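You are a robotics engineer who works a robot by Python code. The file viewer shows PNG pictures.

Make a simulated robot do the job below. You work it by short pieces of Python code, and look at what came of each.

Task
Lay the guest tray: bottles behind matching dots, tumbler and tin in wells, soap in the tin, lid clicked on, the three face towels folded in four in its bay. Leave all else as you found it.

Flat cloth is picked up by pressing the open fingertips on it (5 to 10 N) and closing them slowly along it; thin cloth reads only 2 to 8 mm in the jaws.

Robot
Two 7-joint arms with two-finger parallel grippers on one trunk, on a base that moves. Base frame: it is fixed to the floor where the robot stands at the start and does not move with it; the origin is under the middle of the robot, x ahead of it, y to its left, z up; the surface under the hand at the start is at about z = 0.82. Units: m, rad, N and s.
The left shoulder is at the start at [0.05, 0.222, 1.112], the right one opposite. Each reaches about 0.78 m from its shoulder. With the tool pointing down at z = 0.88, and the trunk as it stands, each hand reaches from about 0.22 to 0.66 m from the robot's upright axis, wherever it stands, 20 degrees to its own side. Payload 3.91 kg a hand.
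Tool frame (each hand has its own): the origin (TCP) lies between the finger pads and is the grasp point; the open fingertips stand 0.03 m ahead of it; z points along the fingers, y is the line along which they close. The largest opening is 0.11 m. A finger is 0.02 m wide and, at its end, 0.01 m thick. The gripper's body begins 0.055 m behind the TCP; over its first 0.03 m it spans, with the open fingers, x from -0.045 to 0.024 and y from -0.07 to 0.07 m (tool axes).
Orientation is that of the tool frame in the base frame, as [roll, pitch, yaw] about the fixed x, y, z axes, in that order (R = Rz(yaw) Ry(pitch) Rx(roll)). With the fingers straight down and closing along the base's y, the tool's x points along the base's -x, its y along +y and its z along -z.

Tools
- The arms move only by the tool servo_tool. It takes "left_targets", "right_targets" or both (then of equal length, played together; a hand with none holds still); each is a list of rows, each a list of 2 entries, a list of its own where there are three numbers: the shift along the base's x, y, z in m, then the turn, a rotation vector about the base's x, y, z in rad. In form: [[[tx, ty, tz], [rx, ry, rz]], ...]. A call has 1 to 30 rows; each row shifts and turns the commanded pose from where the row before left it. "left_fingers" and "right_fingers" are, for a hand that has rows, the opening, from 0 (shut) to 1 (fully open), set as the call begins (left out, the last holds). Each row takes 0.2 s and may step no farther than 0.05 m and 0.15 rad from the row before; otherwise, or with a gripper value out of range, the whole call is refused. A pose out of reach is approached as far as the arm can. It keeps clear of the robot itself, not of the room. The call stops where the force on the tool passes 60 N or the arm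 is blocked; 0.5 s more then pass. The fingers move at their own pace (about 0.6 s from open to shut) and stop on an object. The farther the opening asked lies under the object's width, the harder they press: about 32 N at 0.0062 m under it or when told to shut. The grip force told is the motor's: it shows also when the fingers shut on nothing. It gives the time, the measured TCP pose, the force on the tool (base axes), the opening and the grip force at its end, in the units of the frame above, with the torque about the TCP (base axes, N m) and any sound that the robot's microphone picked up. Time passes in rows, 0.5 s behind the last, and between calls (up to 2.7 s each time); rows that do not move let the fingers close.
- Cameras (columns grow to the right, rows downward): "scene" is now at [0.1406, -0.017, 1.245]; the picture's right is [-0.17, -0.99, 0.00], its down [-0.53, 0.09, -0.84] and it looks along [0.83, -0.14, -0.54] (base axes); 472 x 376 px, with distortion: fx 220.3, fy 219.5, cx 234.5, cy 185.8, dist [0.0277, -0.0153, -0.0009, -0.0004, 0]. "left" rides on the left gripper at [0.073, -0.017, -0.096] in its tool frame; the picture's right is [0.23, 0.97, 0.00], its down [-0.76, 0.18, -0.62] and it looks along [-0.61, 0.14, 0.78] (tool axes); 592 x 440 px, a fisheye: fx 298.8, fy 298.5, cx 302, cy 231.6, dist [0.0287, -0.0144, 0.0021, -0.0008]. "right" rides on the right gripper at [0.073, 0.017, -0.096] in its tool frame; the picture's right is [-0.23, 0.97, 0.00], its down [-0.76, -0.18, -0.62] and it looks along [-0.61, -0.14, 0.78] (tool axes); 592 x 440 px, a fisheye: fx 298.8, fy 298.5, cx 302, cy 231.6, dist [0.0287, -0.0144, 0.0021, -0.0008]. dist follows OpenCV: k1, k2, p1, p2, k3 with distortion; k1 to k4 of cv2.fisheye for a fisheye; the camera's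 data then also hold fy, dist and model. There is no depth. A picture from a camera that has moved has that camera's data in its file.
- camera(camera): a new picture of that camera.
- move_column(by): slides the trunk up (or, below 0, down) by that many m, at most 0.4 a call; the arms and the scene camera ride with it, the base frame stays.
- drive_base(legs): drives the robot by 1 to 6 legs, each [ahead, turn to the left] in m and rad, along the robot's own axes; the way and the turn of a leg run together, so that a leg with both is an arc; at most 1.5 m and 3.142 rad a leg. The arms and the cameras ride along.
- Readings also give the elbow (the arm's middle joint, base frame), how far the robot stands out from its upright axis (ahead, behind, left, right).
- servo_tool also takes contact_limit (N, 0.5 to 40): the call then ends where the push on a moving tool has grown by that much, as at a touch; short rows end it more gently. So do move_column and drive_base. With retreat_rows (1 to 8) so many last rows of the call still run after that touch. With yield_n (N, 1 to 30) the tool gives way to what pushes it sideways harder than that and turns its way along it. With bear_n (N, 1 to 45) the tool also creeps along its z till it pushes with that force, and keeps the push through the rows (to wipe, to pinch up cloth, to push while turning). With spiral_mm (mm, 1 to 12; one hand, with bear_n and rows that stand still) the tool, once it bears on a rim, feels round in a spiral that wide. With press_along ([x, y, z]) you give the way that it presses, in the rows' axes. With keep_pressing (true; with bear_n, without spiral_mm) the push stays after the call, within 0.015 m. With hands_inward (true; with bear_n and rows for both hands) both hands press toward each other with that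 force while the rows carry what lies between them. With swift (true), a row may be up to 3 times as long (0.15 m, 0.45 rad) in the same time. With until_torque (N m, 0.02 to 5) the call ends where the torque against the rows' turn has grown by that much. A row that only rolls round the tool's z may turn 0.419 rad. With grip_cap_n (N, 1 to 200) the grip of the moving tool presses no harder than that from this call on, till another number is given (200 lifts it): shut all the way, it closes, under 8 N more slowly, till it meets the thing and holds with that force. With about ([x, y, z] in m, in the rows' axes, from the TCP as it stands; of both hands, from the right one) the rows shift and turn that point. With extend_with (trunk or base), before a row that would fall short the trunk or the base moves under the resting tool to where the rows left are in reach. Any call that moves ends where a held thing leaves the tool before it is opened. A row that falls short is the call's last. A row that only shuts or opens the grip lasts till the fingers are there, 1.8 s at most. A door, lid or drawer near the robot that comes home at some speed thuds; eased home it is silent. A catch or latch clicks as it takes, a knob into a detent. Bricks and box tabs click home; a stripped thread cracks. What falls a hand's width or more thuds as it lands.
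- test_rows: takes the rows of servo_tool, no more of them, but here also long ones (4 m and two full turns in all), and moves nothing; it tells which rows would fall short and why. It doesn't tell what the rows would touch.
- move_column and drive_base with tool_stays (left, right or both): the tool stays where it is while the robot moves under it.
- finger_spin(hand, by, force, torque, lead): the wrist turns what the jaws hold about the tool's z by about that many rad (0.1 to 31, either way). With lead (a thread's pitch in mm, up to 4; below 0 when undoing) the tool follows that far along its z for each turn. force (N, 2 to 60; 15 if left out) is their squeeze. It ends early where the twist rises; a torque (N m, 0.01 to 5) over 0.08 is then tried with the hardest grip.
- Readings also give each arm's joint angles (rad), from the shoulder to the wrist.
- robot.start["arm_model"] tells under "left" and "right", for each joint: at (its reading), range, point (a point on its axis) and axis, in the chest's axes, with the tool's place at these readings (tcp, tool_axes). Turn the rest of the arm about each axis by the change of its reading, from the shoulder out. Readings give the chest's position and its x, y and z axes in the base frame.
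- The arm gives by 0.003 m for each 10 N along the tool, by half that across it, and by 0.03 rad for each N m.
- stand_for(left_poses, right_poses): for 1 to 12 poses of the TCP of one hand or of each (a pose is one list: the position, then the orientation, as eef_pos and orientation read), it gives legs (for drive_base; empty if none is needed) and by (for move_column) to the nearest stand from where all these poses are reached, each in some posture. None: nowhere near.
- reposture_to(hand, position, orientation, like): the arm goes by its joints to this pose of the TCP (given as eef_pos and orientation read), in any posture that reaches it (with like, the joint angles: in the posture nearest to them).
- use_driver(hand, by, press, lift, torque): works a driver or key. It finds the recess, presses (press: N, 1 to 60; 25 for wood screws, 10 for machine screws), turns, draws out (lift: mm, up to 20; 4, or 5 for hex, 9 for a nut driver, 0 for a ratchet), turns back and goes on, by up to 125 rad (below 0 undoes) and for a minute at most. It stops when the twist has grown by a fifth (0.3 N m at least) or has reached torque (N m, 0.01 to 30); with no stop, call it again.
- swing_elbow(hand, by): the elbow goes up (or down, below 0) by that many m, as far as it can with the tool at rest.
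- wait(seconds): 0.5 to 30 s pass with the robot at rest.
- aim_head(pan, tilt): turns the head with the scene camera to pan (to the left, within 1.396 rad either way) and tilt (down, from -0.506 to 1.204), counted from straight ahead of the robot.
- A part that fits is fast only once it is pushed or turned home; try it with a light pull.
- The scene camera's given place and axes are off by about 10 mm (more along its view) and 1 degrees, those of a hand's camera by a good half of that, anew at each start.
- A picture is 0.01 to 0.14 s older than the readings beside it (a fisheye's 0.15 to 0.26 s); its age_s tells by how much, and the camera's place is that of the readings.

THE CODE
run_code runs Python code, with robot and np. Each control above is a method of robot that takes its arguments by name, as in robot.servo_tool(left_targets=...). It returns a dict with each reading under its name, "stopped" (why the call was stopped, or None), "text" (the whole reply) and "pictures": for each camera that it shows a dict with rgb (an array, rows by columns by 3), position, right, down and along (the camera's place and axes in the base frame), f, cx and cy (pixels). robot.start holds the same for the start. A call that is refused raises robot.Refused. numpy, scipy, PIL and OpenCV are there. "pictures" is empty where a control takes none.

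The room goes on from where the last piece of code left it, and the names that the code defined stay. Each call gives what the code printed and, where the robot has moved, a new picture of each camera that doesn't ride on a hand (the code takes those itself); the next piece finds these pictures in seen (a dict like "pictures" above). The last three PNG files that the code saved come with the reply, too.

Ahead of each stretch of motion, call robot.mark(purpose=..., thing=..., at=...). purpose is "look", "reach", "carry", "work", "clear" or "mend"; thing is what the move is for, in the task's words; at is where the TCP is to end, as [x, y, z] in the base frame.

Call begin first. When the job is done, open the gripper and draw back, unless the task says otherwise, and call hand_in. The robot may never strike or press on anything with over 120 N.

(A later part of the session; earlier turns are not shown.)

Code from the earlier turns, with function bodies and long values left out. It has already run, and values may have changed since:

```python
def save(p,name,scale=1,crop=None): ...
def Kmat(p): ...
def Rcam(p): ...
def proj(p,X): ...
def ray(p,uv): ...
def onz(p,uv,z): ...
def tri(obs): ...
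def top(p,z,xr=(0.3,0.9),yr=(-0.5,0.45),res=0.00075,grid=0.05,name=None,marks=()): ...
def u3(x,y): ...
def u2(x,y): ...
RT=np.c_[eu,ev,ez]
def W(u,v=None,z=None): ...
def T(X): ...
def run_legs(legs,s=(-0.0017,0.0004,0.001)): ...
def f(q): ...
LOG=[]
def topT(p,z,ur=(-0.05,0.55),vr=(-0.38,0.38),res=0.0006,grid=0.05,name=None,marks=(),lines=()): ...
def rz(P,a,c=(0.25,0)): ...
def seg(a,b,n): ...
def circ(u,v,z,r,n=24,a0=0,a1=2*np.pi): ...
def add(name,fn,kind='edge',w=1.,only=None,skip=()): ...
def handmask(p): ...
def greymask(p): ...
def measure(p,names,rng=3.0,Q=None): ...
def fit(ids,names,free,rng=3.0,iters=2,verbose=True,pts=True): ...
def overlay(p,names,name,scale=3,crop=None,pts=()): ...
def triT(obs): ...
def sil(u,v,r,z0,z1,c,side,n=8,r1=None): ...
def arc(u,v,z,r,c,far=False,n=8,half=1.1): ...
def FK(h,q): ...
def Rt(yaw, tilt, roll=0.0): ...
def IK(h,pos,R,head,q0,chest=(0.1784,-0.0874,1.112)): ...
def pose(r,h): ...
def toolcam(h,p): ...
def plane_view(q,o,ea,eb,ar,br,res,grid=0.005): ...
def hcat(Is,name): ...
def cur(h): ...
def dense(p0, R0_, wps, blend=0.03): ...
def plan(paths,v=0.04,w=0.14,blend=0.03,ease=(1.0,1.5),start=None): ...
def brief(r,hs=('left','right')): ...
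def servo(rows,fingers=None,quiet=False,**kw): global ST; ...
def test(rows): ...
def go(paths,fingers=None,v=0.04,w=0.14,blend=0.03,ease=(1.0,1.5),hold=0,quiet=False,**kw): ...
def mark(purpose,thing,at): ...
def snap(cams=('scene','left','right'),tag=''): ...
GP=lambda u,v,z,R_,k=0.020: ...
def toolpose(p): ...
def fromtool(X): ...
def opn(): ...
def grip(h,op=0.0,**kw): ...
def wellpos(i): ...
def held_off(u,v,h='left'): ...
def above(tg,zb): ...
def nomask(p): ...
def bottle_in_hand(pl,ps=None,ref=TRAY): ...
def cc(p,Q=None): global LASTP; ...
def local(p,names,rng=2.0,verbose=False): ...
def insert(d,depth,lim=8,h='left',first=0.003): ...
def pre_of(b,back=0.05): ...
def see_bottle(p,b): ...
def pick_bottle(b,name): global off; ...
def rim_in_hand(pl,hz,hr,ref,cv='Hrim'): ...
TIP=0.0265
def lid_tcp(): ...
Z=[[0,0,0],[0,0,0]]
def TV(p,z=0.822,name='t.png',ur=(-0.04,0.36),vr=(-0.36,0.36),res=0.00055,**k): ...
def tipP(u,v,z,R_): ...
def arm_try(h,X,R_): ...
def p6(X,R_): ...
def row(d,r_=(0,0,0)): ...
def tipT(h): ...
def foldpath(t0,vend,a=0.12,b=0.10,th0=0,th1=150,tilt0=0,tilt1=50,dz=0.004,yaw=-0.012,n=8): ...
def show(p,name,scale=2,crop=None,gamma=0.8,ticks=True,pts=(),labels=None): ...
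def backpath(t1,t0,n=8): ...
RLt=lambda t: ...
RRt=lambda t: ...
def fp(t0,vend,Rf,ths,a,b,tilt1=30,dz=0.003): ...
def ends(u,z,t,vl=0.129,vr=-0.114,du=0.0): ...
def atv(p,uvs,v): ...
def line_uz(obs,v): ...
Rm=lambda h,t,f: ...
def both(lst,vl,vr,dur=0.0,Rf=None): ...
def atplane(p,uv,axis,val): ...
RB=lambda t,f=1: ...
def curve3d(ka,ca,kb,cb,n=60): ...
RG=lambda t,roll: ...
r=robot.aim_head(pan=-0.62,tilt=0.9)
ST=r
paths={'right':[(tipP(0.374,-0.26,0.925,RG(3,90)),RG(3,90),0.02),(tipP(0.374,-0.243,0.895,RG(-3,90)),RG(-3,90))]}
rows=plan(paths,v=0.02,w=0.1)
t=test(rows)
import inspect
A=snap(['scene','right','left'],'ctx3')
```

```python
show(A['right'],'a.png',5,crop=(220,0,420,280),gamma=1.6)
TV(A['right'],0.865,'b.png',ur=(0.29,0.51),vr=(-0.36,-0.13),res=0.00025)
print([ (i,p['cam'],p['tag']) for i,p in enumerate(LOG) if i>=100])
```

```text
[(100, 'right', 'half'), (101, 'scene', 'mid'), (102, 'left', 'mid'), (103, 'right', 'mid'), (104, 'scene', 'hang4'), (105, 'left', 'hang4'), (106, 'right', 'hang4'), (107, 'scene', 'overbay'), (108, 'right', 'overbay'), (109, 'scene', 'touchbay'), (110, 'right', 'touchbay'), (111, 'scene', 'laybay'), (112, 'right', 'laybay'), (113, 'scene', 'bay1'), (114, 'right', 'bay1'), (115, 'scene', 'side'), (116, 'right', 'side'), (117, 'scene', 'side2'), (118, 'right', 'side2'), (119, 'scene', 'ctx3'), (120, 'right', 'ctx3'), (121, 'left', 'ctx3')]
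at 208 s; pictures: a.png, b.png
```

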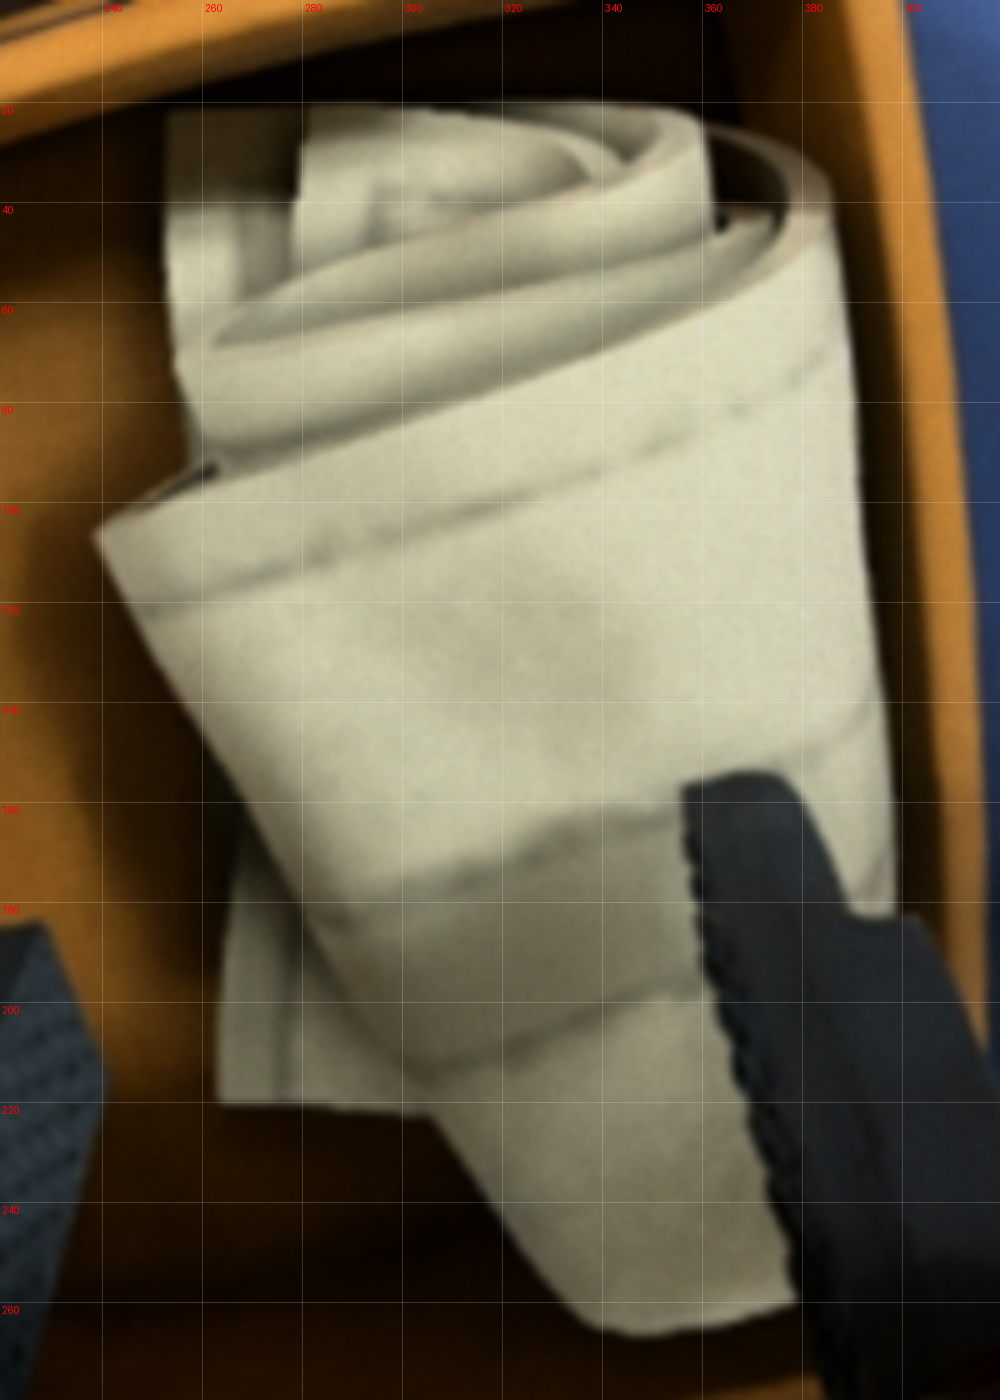

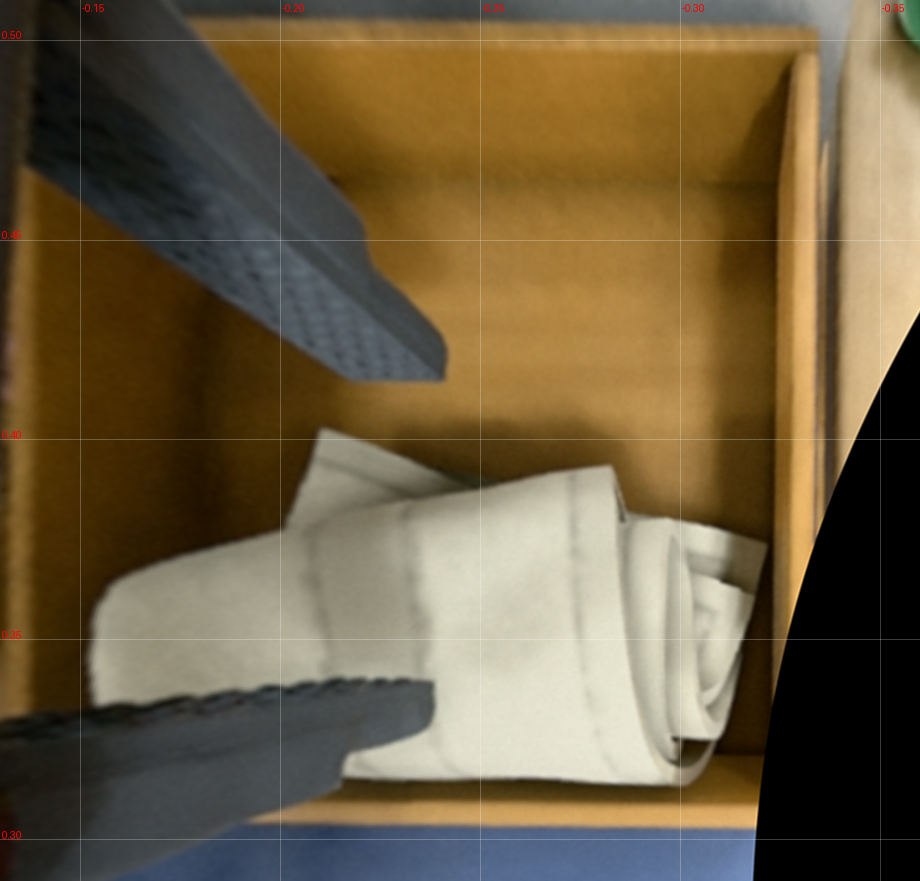

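```python
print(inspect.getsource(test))
for t in [-5,-10,-15,-20,-25]:
    R_=RG(t,90)
    rows=plan({'right':[(tipP(0.377,-0.243,0.857,R_),R_)]})
    print(t,test(rows)['text'][:300])
for (u,z,t) in [(0.40,0.97,10),(0.47,0.95,35),(0.47,0.95,45),(0.35,0.85,25),(0.35,0.85,35)]:
    R_=RG(t,90)
    rows=plan({'right':[(tipP(u,-0.243,z,R_),R_)]})
    print((u,z,t),test(rows)['text'][:300])
```

```text
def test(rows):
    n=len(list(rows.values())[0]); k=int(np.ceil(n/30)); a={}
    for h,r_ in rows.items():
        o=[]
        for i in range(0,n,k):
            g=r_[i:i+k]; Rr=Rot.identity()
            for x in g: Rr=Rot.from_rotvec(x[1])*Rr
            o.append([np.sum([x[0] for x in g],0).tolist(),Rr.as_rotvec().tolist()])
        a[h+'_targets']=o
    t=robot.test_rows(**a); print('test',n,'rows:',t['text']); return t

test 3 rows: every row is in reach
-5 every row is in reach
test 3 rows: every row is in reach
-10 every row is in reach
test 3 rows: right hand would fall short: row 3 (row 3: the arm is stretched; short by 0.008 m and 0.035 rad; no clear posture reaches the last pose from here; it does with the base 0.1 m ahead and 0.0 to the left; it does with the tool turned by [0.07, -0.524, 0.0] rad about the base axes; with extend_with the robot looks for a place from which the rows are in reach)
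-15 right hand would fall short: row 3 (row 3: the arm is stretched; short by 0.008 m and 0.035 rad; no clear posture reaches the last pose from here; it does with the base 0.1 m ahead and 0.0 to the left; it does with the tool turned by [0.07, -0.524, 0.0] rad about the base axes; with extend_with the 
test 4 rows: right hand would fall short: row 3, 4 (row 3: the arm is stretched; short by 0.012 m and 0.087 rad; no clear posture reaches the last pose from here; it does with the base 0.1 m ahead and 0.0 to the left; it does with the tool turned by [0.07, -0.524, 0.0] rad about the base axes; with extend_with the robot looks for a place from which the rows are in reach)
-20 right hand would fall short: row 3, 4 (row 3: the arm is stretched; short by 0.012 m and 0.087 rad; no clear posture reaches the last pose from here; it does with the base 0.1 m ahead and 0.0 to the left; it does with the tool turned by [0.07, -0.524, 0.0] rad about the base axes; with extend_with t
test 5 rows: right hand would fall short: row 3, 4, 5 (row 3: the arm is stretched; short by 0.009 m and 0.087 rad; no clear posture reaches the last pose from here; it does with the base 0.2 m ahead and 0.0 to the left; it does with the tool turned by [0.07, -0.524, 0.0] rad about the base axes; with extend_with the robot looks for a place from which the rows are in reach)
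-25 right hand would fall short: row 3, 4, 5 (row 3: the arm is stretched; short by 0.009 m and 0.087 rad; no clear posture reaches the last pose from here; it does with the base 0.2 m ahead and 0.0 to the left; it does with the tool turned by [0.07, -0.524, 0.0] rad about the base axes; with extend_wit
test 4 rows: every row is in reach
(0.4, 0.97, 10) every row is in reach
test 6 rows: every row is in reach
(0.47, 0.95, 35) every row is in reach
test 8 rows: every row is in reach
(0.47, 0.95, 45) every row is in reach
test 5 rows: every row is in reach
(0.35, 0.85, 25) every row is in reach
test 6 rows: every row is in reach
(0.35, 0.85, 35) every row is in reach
at 208 s; pictures: scene
```

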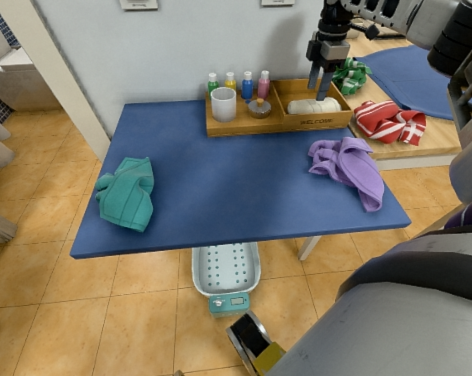

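```python
R_=RG(-10,90); P=tipP(0.377,-0.243,0.856,R_)
mark('mend','cream face towel',P)
r=go({'right':[(P,R_)]},v=0.014,w=0.06)
print(tipT('right'))
A=snap(['scene','right'],'mend1'); show(A['right'],'a.png',4,crop=(180,0,460,300),gamma=1.4); show(A['scene'],'b.png',8,crop=(260,50,370,140))
```

```text
right T [ 0.3808 -0.243   0.8839] z [-0.176  0.012 -0.984] y [-0.984  0.013  0.176] F [0.  0.1 3. ] tq [ 0.28  0.22 -0.07] open 0.0595 0.2 q [ 1.48  0.94 -1.57  0.47 -1.51  1.66  1.64]
t 209.5 chest z 1.1127 | right joints allow a turn about the tool's z of: [1.396, -4.538]
[ 0.3762 -0.2427  0.8578]
pics {'scene': 122, 'right': 123}
at 209 s; pictures: scene, a.png, b.png
```

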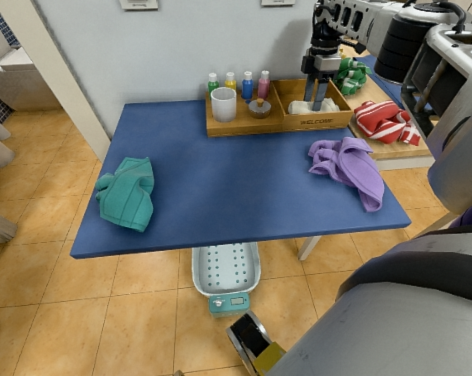

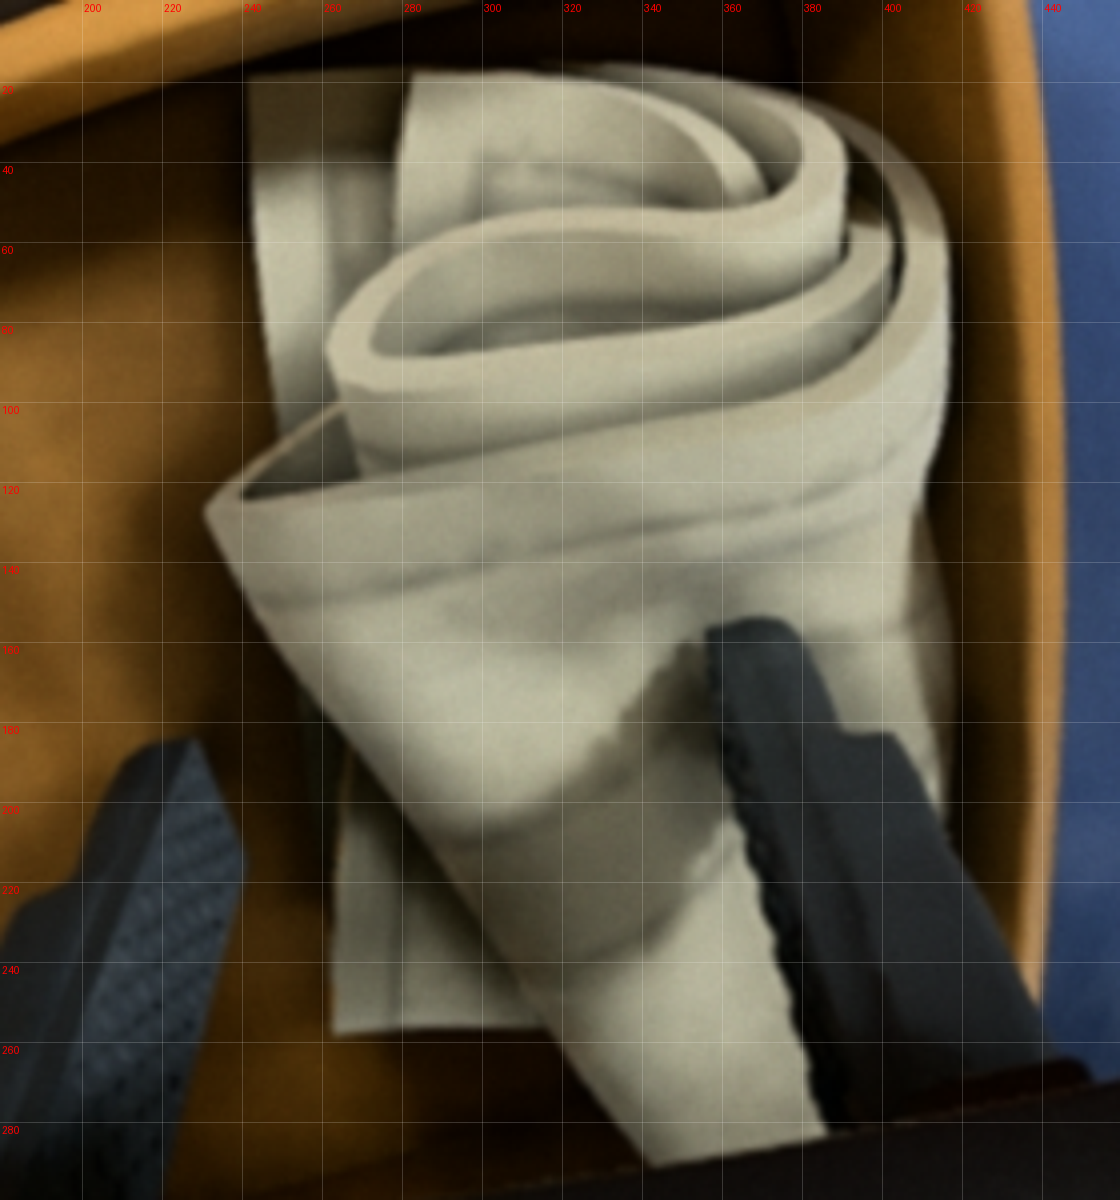

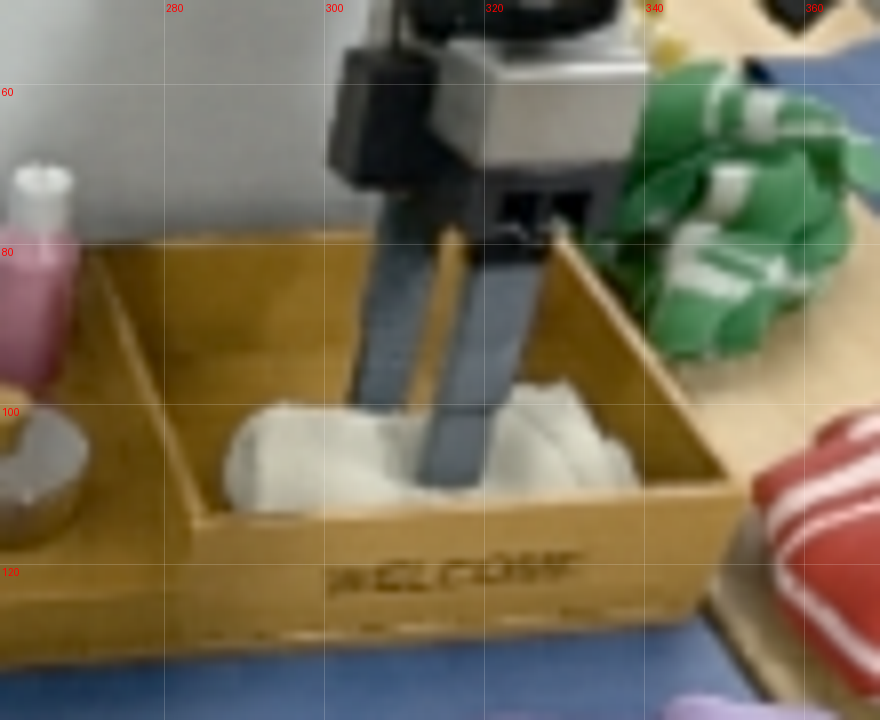

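```python
print('outer crease',triT([(120,(238.5,107)),(123,(230.5,128))]))
print('inner fold',triT([(120,(254.5,73)),(123,(261,86))]))
print('end corner left',triT([(120,(263,220)),(123,(262.5,257))]))
print('end corner right 1',triT([(120,(252.5,22)),(123,(241.5,18))]))
print('end corner right 2',triT([(120,(280,21)),(123,(282,17.5))]))
print(atplane(A['right'],np.array([[283,203],[290,215],[300,232.]]),1,-0.243))
p_,R_=cur('right'); 
for s in(1,-1): print(T(p_+TIP*R_[:,2]+s*0.03*R_[:,1]))
```

```text
outer crease (array([ 0.3958, -0.2803,  0.8553]), [[-0.0, 0.1], [0.0, -0.1]])
inner fold (array([ 0.378 , -0.2985,  0.8847]), [[-0.1, 0.8], [0.1, -1.1]])
end corner left (array([ 0.4081, -0.1978,  0.8457]), [[0.5, -0.4], [-0.5, 0.6]])
end corner right 1 (array([ 0.3774, -0.324 ,  0.8328]), [[-0.3, -0.6], [0.3, 0.7]])
end corner right 2 (array([ 0.362 , -0.3189,  0.851 ]), [[0.1, 0.4], [-0.1, -0.4]])
[[ 0.3843 -0.243   0.8665]
 [ 0.3825 -0.243   0.8774]
 [ 0.3804 -0.243   0.8905]]
[ 0.3466 -0.2423  0.8631]
[ 0.4057 -0.2431  0.8525]
at 209 s; pictures: none, as the robot has not moved
```

```python
r=servo({'right':[row([-0.005,0,0]),row([-0.005,0,0]),row([-0.004,0,0])]},{'right':0.032},grip_cap_n=32)
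A=snap(['right'],'mend2'); show(A['right'],'a.png',4,crop=(180,0,460,300),gamma=1.4)
```

```text
right T [ 0.3688 -0.2429  0.8845] z [-0.176  0.003 -0.984] y [-0.984  0.015  0.176] F [ 1.1 -0.5  3.2] tq [ 0.09  0.17 -0.01] open 0.0315 0.0 q [ 1.48  1.04 -1.57  0.67 -1.51  1.66  1.74]
t 210.4 chest z 1.1127 | right joints allow a turn about the tool's z of: [1.222, -4.712]
pics {'right': 124}
at 210 s; pictures: scene, a.png
```

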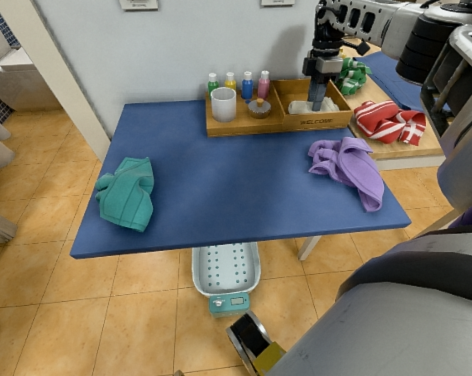

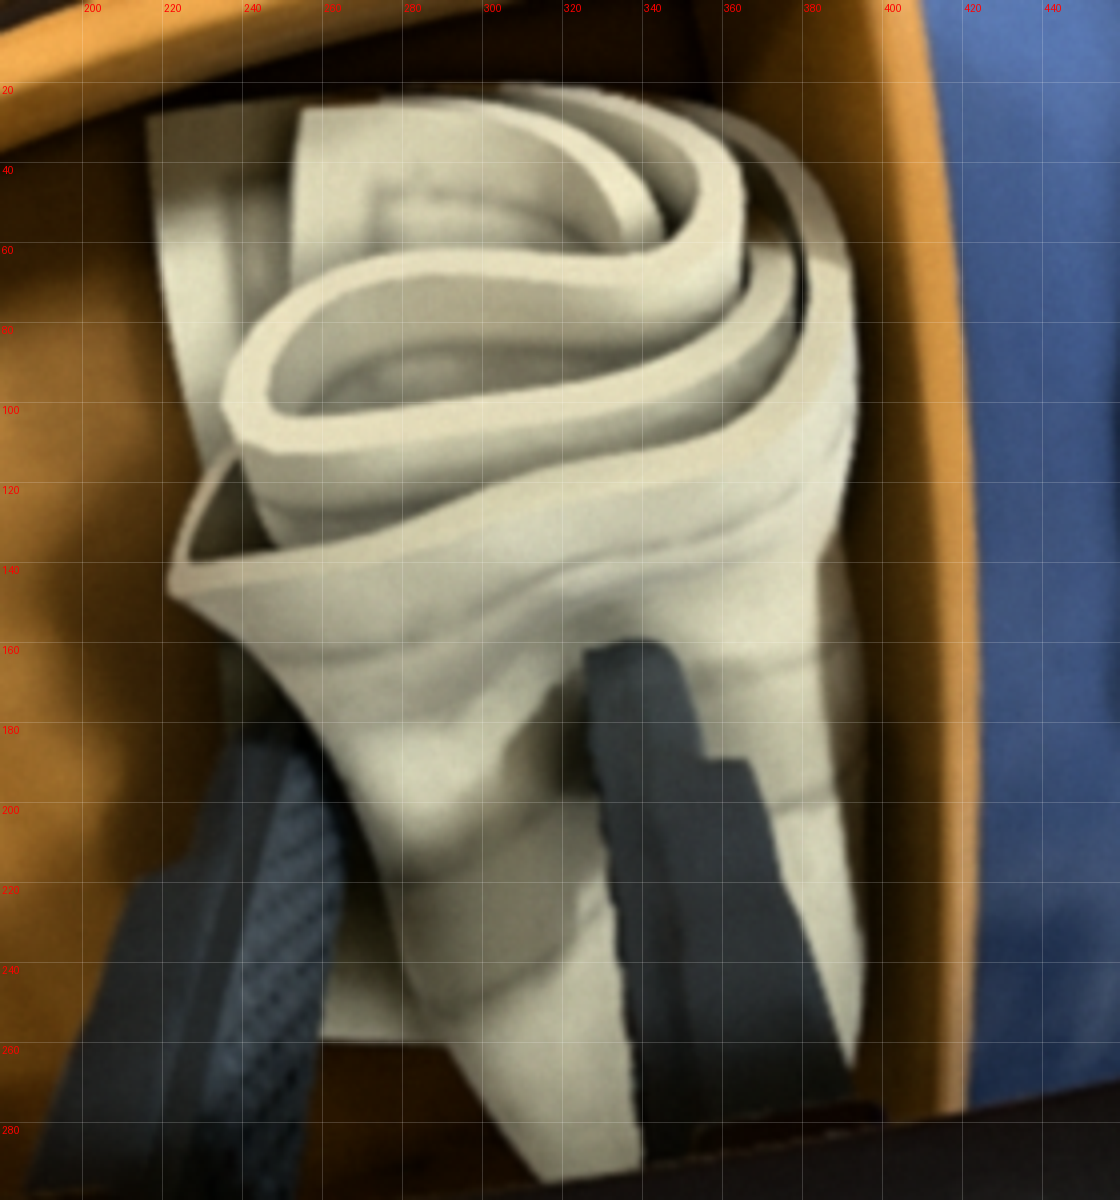

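```python
r=servo({'right':[row([0.004,0,0]),row([0.003,0,-0.001]),row([0,0,-0.004]),row([0,0,-0.004])]},{'right':0.046},grip_cap_n=32)
print(tipT('right'))
A=snap(['right'],'mend3'); show(A['right'],'a.png',4,crop=(180,0,460,300),gamma=1.2)
```

```text
right T [ 0.3736 -0.2431  0.8775] z [-0.181  0.003 -0.984] y [-0.983  0.015  0.181] F [-1.  -0.1  8.3] tq [ 0.13  0.44 -0.11] open 0.046 0.8 q [ 1.46  0.98 -1.57  0.56 -1.5   1.65  1.68]
t 211.4 chest z 1.1128 | right joints allow a turn about the tool's z of: [1.222, -4.538]
[ 0.3688 -0.243   0.8514]
pics {'right': 125}
at 211 s; pictures: scene, a.png
```

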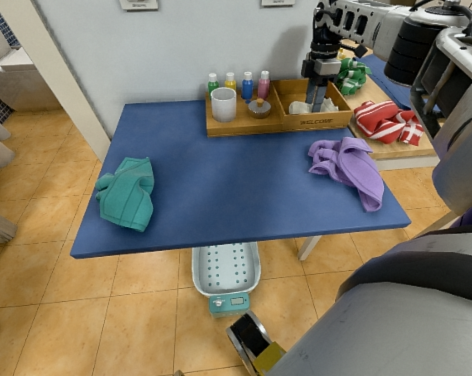

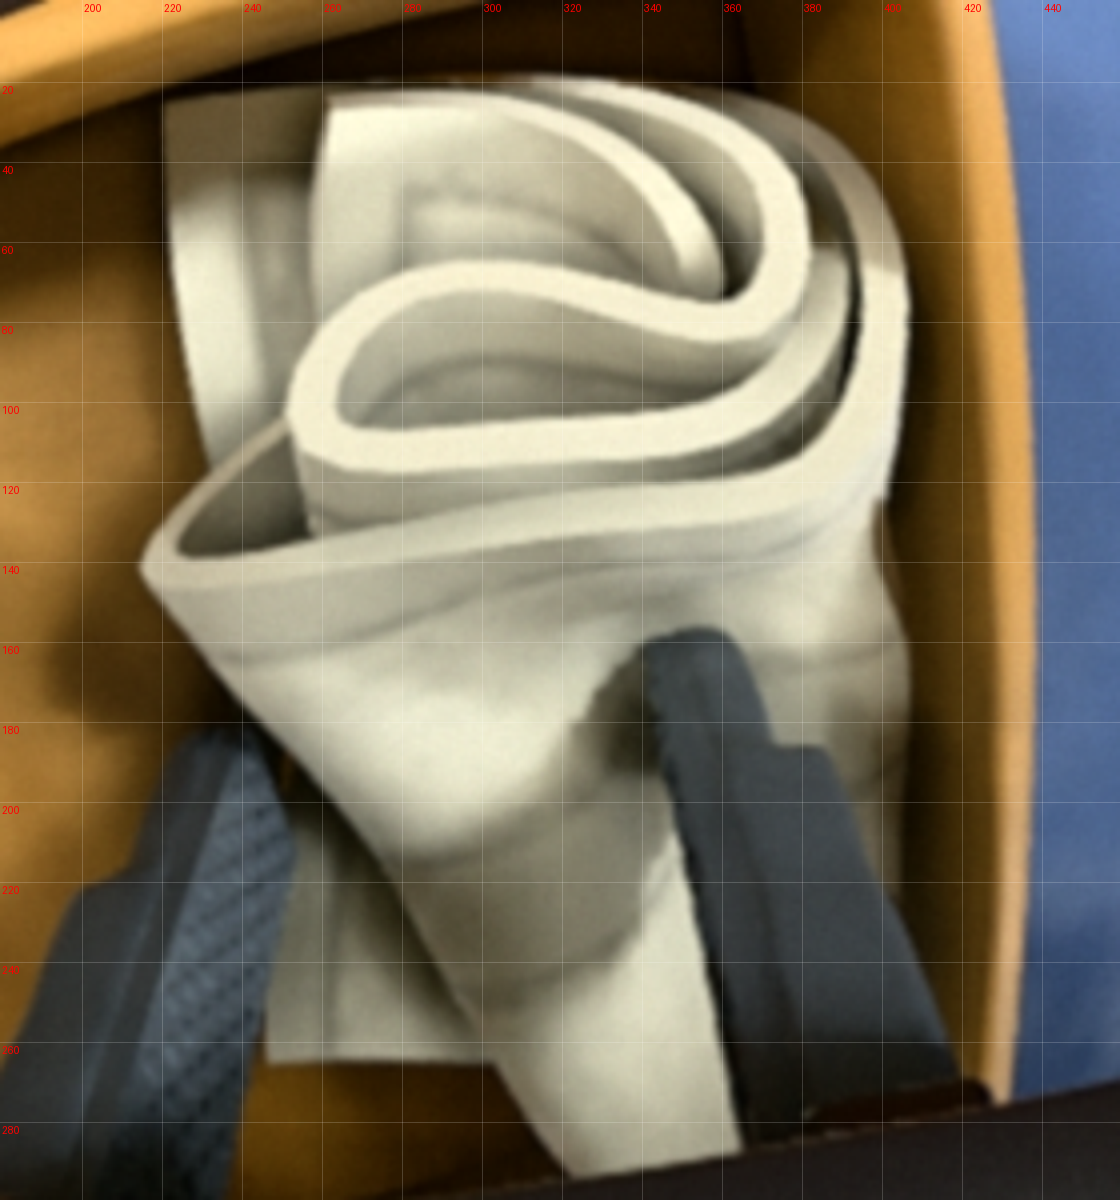

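```python
r=servo({'right':[row([-0.004,0,0.0005])]*4+[Z,Z]},{'right':0.0},grip_cap_n=32)
print(tipT('right'))
A=snap(['right'],'mend4'); show(A['right'],'a.png',4,crop=(180,0,460,300),gamma=1.2)
```

```text
right T [ 0.3588 -0.2412  0.8814] z [-0.17   0.008 -0.985] y [-0.985  0.007  0.17 ] F [-0.1  1.2 12.5] tq [ 0.3   0.16 -0.02] open 0.0096 31.4 q [ 1.46  1.09 -1.56  0.78 -1.5   1.64  1.78]
t 212.9 chest z 1.1127 | right joints allow a turn about the tool's z of: [1.222, -4.712]
[ 0.3543 -0.2409  0.8553]
pics {'right': 126}
at 213 s; pictures: scene, a.png
```

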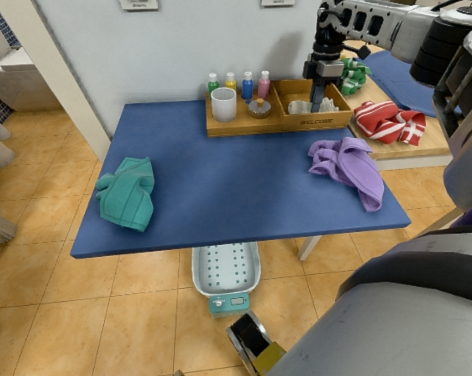

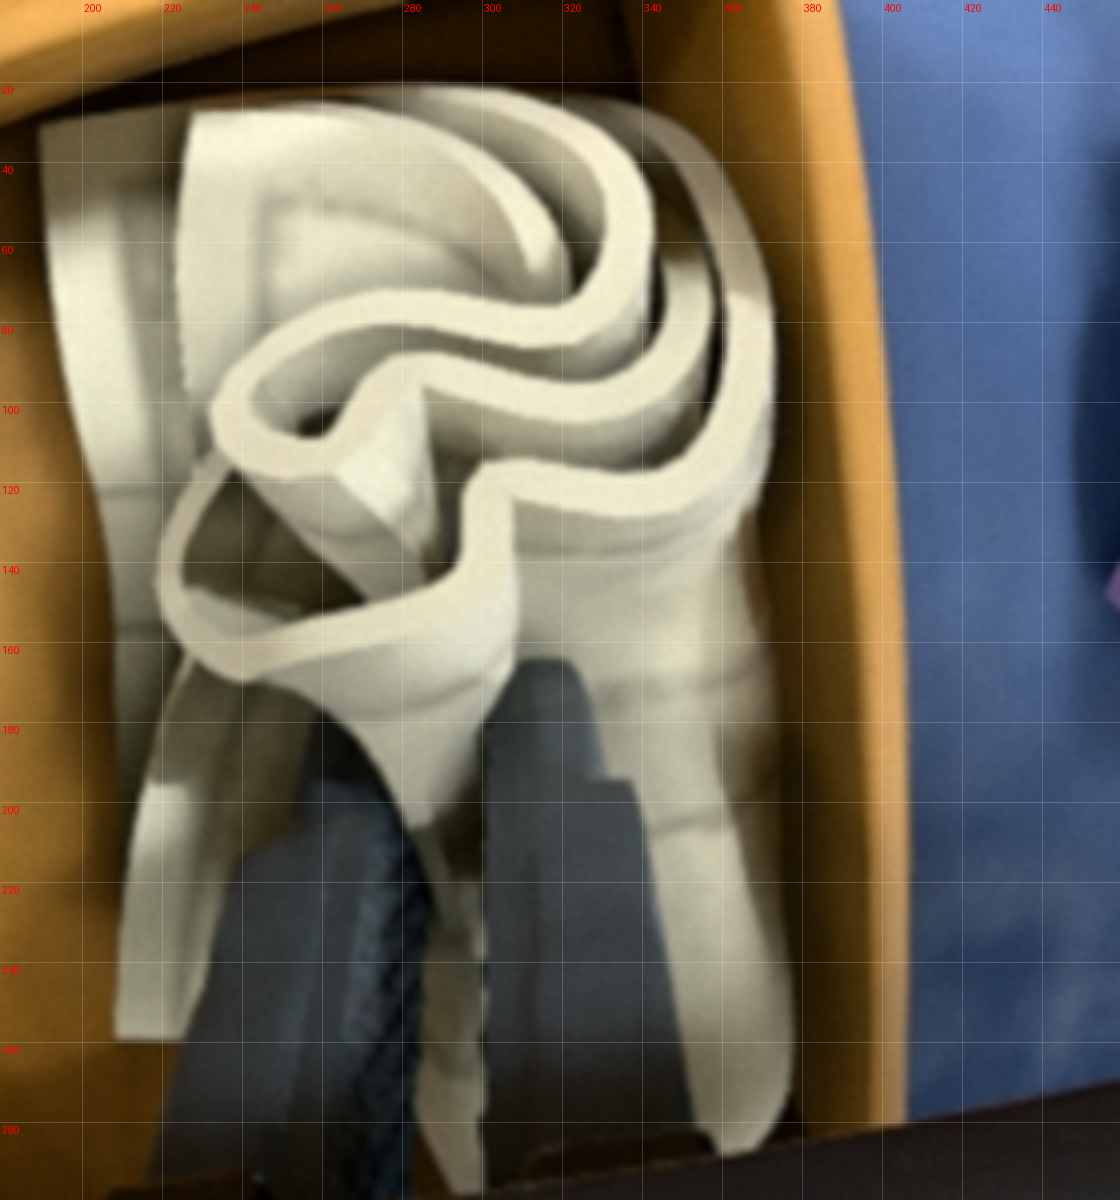

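```python
wp=[(0.36,0.90,-6),(0.372,0.962,6),(0.445,0.968,36)]
path=[(tipP(u,-0.241,z,RG(t,90)),RG(t,90)) for u,z,t in wp]
rows=plan({'right':path},v=0.025,w=0.1,blend=0.03)
if 'every row' in test(rows)['text']:
    mark('mend','cream face towel',path[-1][0])
    r=servo(rows); print(tipT('right'))
    A=snap(['scene','right'],'mend5'); show(A['right'],'a.png',2,gamma=1.0); show(A['scene'],'b.png',8,crop=(260,30,370,140))
```

```text
test 11 rows: every row is in reach
right T [ 0.4291 -0.2427  0.9837] z [ 0.581 -0.009 -0.814] y [-0.814  0.013 -0.581] F [ 0.7 -2.3 -2.3] tq [0.09 0.36 0.19] open 0.0086 28.5 q [ 1.57  1.4  -1.48  1.34 -1.9   1.11  2.11]
t 215.5 chest z 1.1127 | right joints allow a turn about the tool's z of: [0.873, -5.061]
[ 0.4444 -0.243   0.9621]
pics {'scene': 127, 'right': 128}
at 216 s; pictures: scene, a.png, b.png
```

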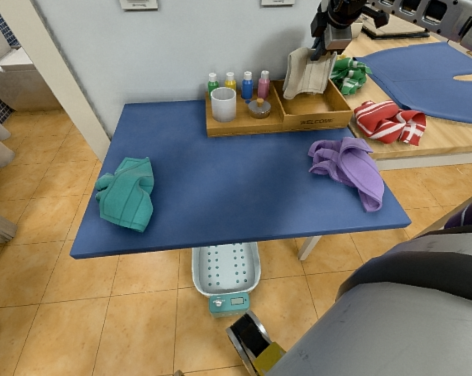

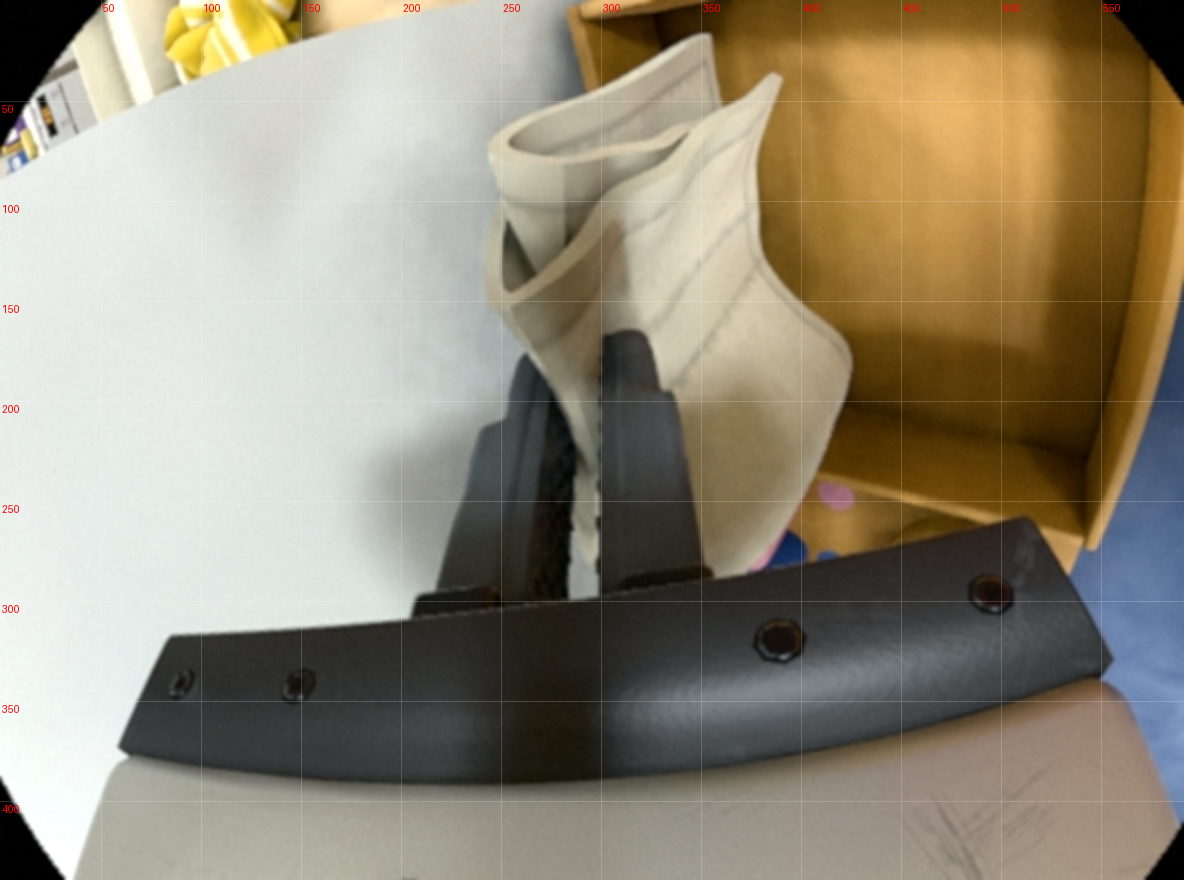

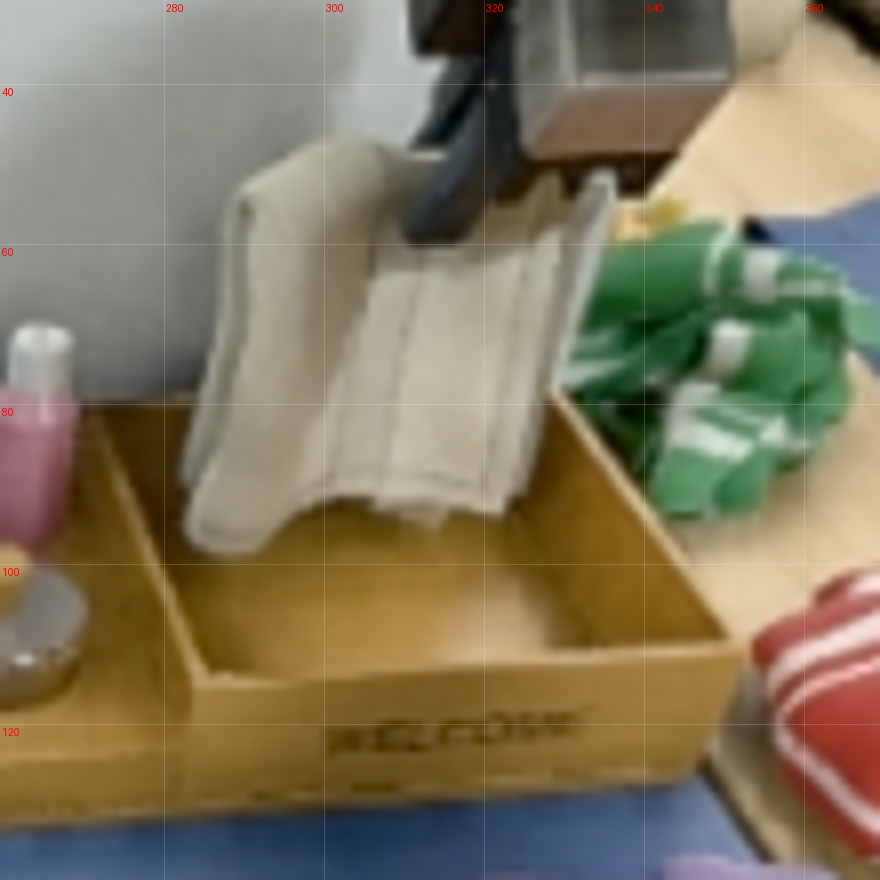

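```python
print('near right corner',triT([(127,(322.3,93.5)),(128,(389,37))]))
print('far right corner',triT([(127,(324.5,91)),(128,(353,17))]))
print('near left bulge',triT([(127,(290,98.3)),(128,(424,178))]))
print('near mid',triT([(127,(303,91.5)),(128,(380,125))]))
print(atplane(A['right'],np.array([[389,37],[353,17],[378,100],[380,125],[424,178],[405,240.]]),2,0.855))
show(LOG[110],'a.png',1.5);show(LOG[112],'b.png',1.5)
for i in(108,110,112): 
    s=LOG[i]['st']; p_,R_=pose(s,'right'); print(i,T(p_+TIP*R_[:,2]),(R_[:,2]@RT).round(2))
```

```text
near right corner (array([ 0.4314, -0.2975,  0.8571]), [[0.2, 0.1], [-0.7, 1.0]])
far right corner (array([ 0.4563, -0.3149,  0.8509]), [[-0.0, -0.0], [0.1, -0.1]])
near left bulge (array([ 0.4164, -0.1932,  0.857 ]), [[0.3, 0.3], [-1.2, 1.2]])
near mid (array([ 0.4437, -0.2382,  0.8623]), [[-0.3, -0.3], [1.2, -1.4]])
[[ 0.4316 -0.298   0.855 ]
 [ 0.4543 -0.3147  0.855 ]
 [ 0.447  -0.2537  0.855 ]
 [ 0.4482 -0.2341  0.855 ]
 [ 0.416  -0.1932  0.855 ]
 [ 0.4342 -0.1247  0.855 ]]
108 [ 0.4453 -0.2465  0.9949] [ 0.88 -0.01 -0.47]
110 [ 0.4699 -0.2431  0.9369] [ 0.87 -0.01 -0.49]
112 [ 0.3546 -0.2425  0.8572] [ 0.43 -0.01 -0.9 ]
at 216 s; pictures: a.png, b.png
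```

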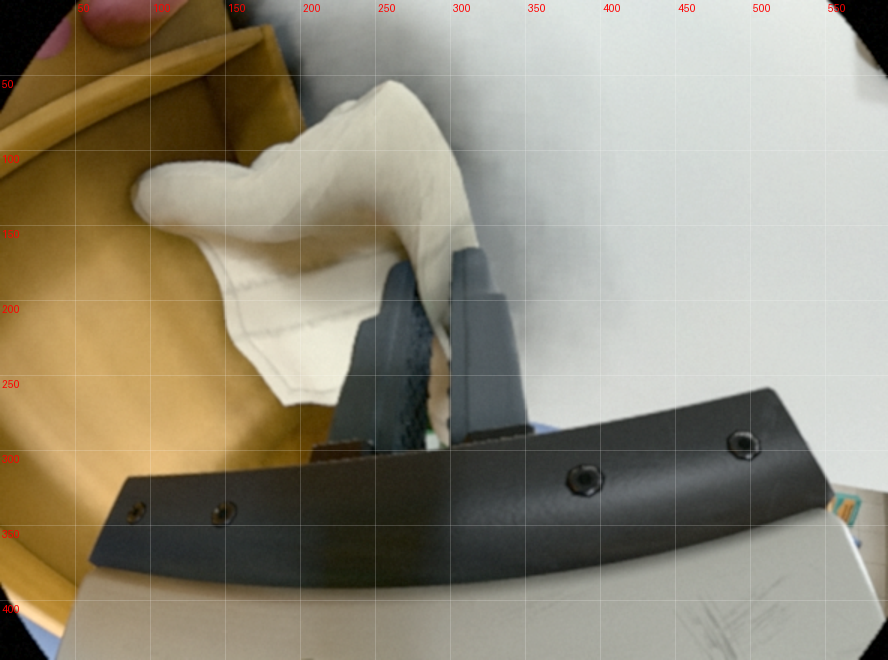

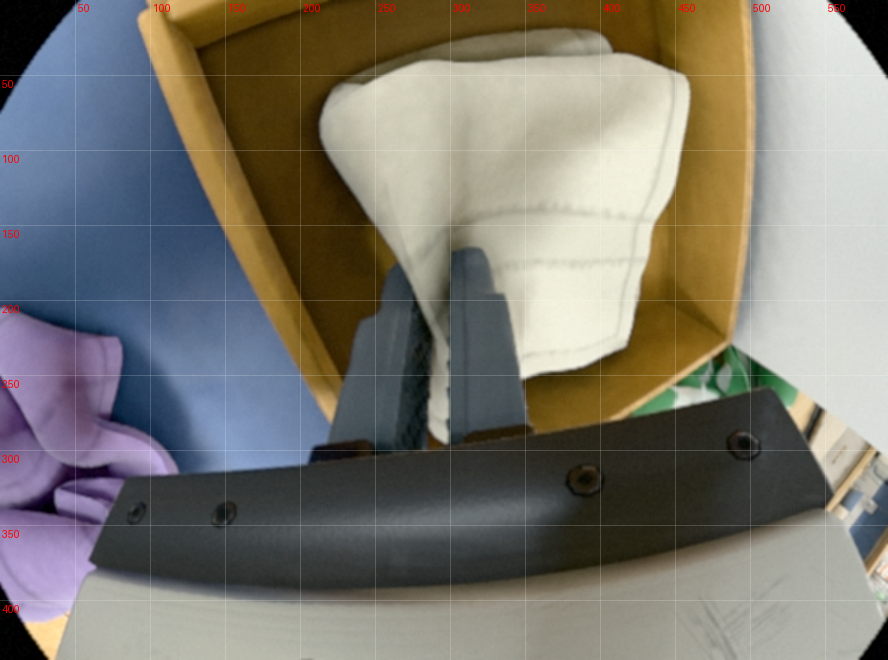

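```python
wp=[(0.477,0.950,50),(0.477,0.934,53),(0.467,0.926,53),(0.43,0.921,48),(0.395,0.903,40),(0.372,0.878,33),(0.364,0.858,28)]
path=[(tipP(u,-0.242,z,RG(t,90)),RG(t,90)) for u,z,t in wp]
rows=plan({'right':path},v=0.014,w=0.08,blend=0.012)
if 'every row' in test(rows)['text']:
    mark('mend','cream face towel',path[-1][0])
    r=servo(rows); print(tipT('right'))
    A=snap(['scene','right'],'mend6'); show(A['right'],'a.png',2,gamma=1.1); show(A['scene'],'b.png',8,crop=(260,40,370,140))
```

```text
test 16 rows: every row is in reach
right T [ 0.3522 -0.2417  0.8822] z [ 0.469 -0.007 -0.883] y [-0.883  0.009 -0.469] F [-0.8 -1.8  1.1] tq [0.05 0.11 0.05] open 0.0086 27.8 q [ 1.34  1.55 -1.54  1.62 -1.92  0.99  2.3 ]
t 220.1 chest z 1.1127 | right joints allow a turn about the tool's z of: [0.698, -5.236]
[ 0.3646 -0.2419  0.8588]
pics {'scene': 129, 'right': 130}
at 220 s; pictures: scene, a.png, b.png
```

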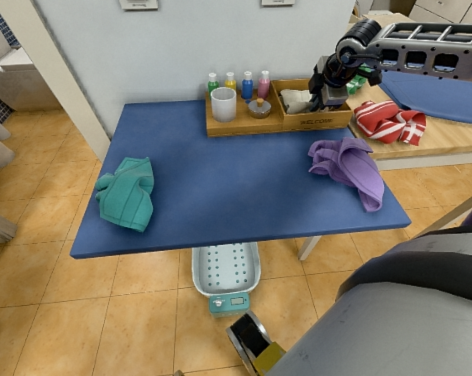

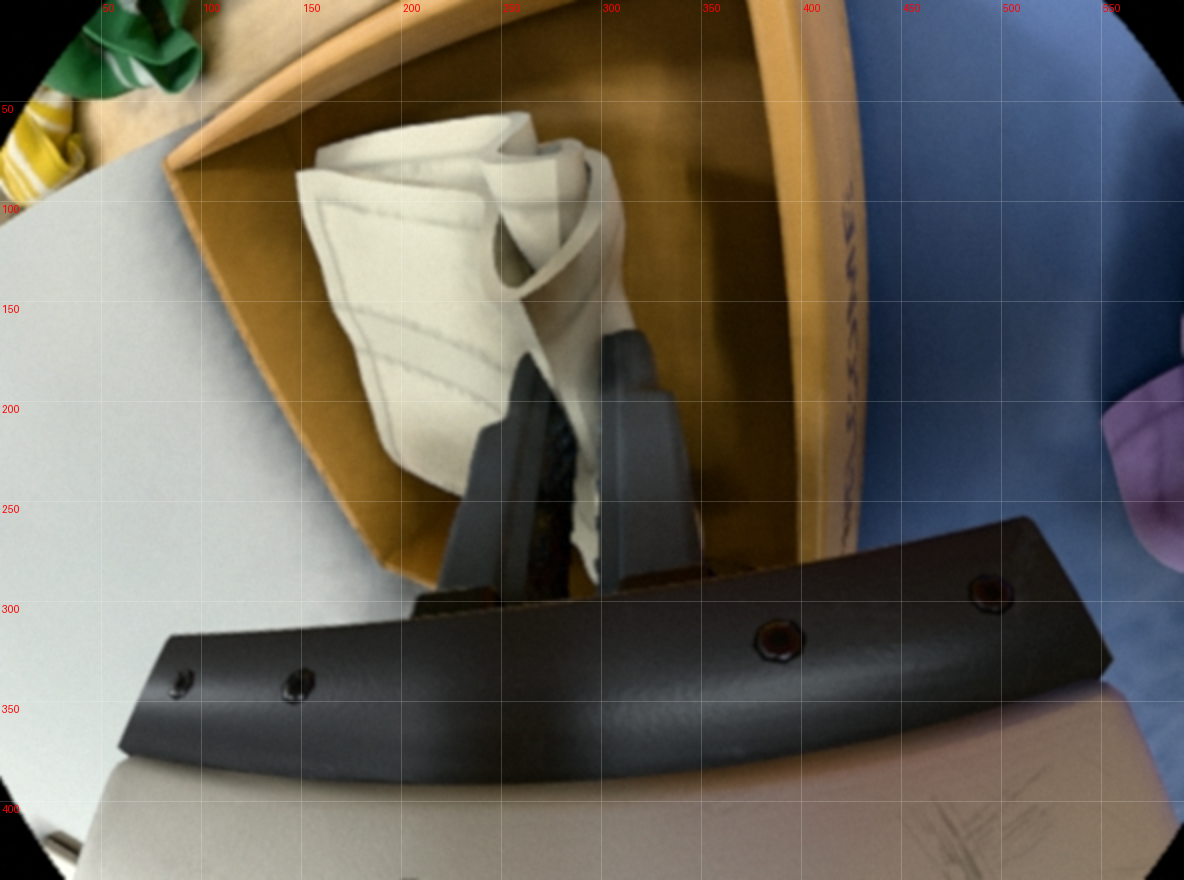

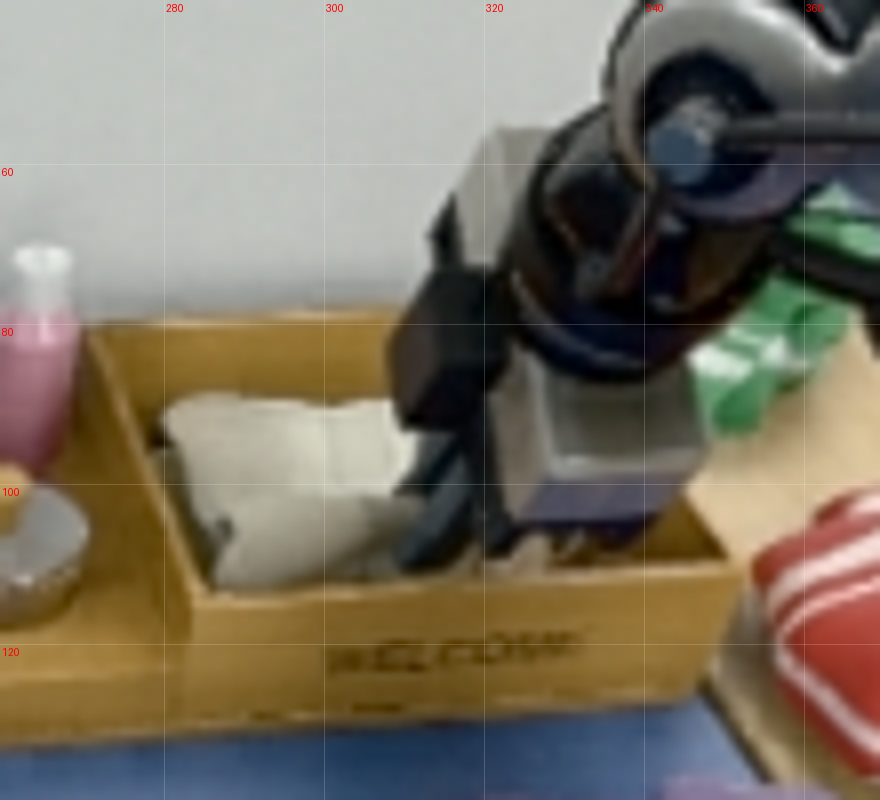

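```python
show(A['right'],'a.png',5,crop=(130,40,370,300),gamma=1.6)
print(atplane(A['right'],np.array([[148,86],[158,74],[258,56],[195,228.]]),2,0.838))
print(atplane(A['right'],np.array([[240,76],[255,148],[246,120],[298,76],[285,70],[310,110.]]),1,-0.305))
print(atplane(A['right'],np.array([[240,76],[255,148],[246,120],[298,76],[285,70],[310,110.]]),1,-0.29))
```

```text
[[ 0.4767 -0.3086  0.838 ]
 [ 0.4604 -0.3134  0.838 ]
 [ 0.3802 -0.3042  0.838 ]
 [ 0.5045 -0.1789  0.838 ]]
[[ 0.333  -0.305   0.9082]
 [ 0.3013 -0.305   0.945 ]
 [ 0.3065 -0.305   0.9393]
 [ 0.311  -0.305   0.9221]
 [ 0.3183 -0.305   0.9136]
 [ 0.3008 -0.305   0.9384]]
[[ 0.4424 -0.29    0.7838]
 [ 0.331  -0.29    0.9131]
 [ 0.3493 -0.29    0.8932]
 [ 0.3651 -0.29    0.8326]
 [ 0.3905 -0.29    0.803 ]
 [ 0.3294 -0.29    0.8899]]
at 220 s; pictures: a.png
```

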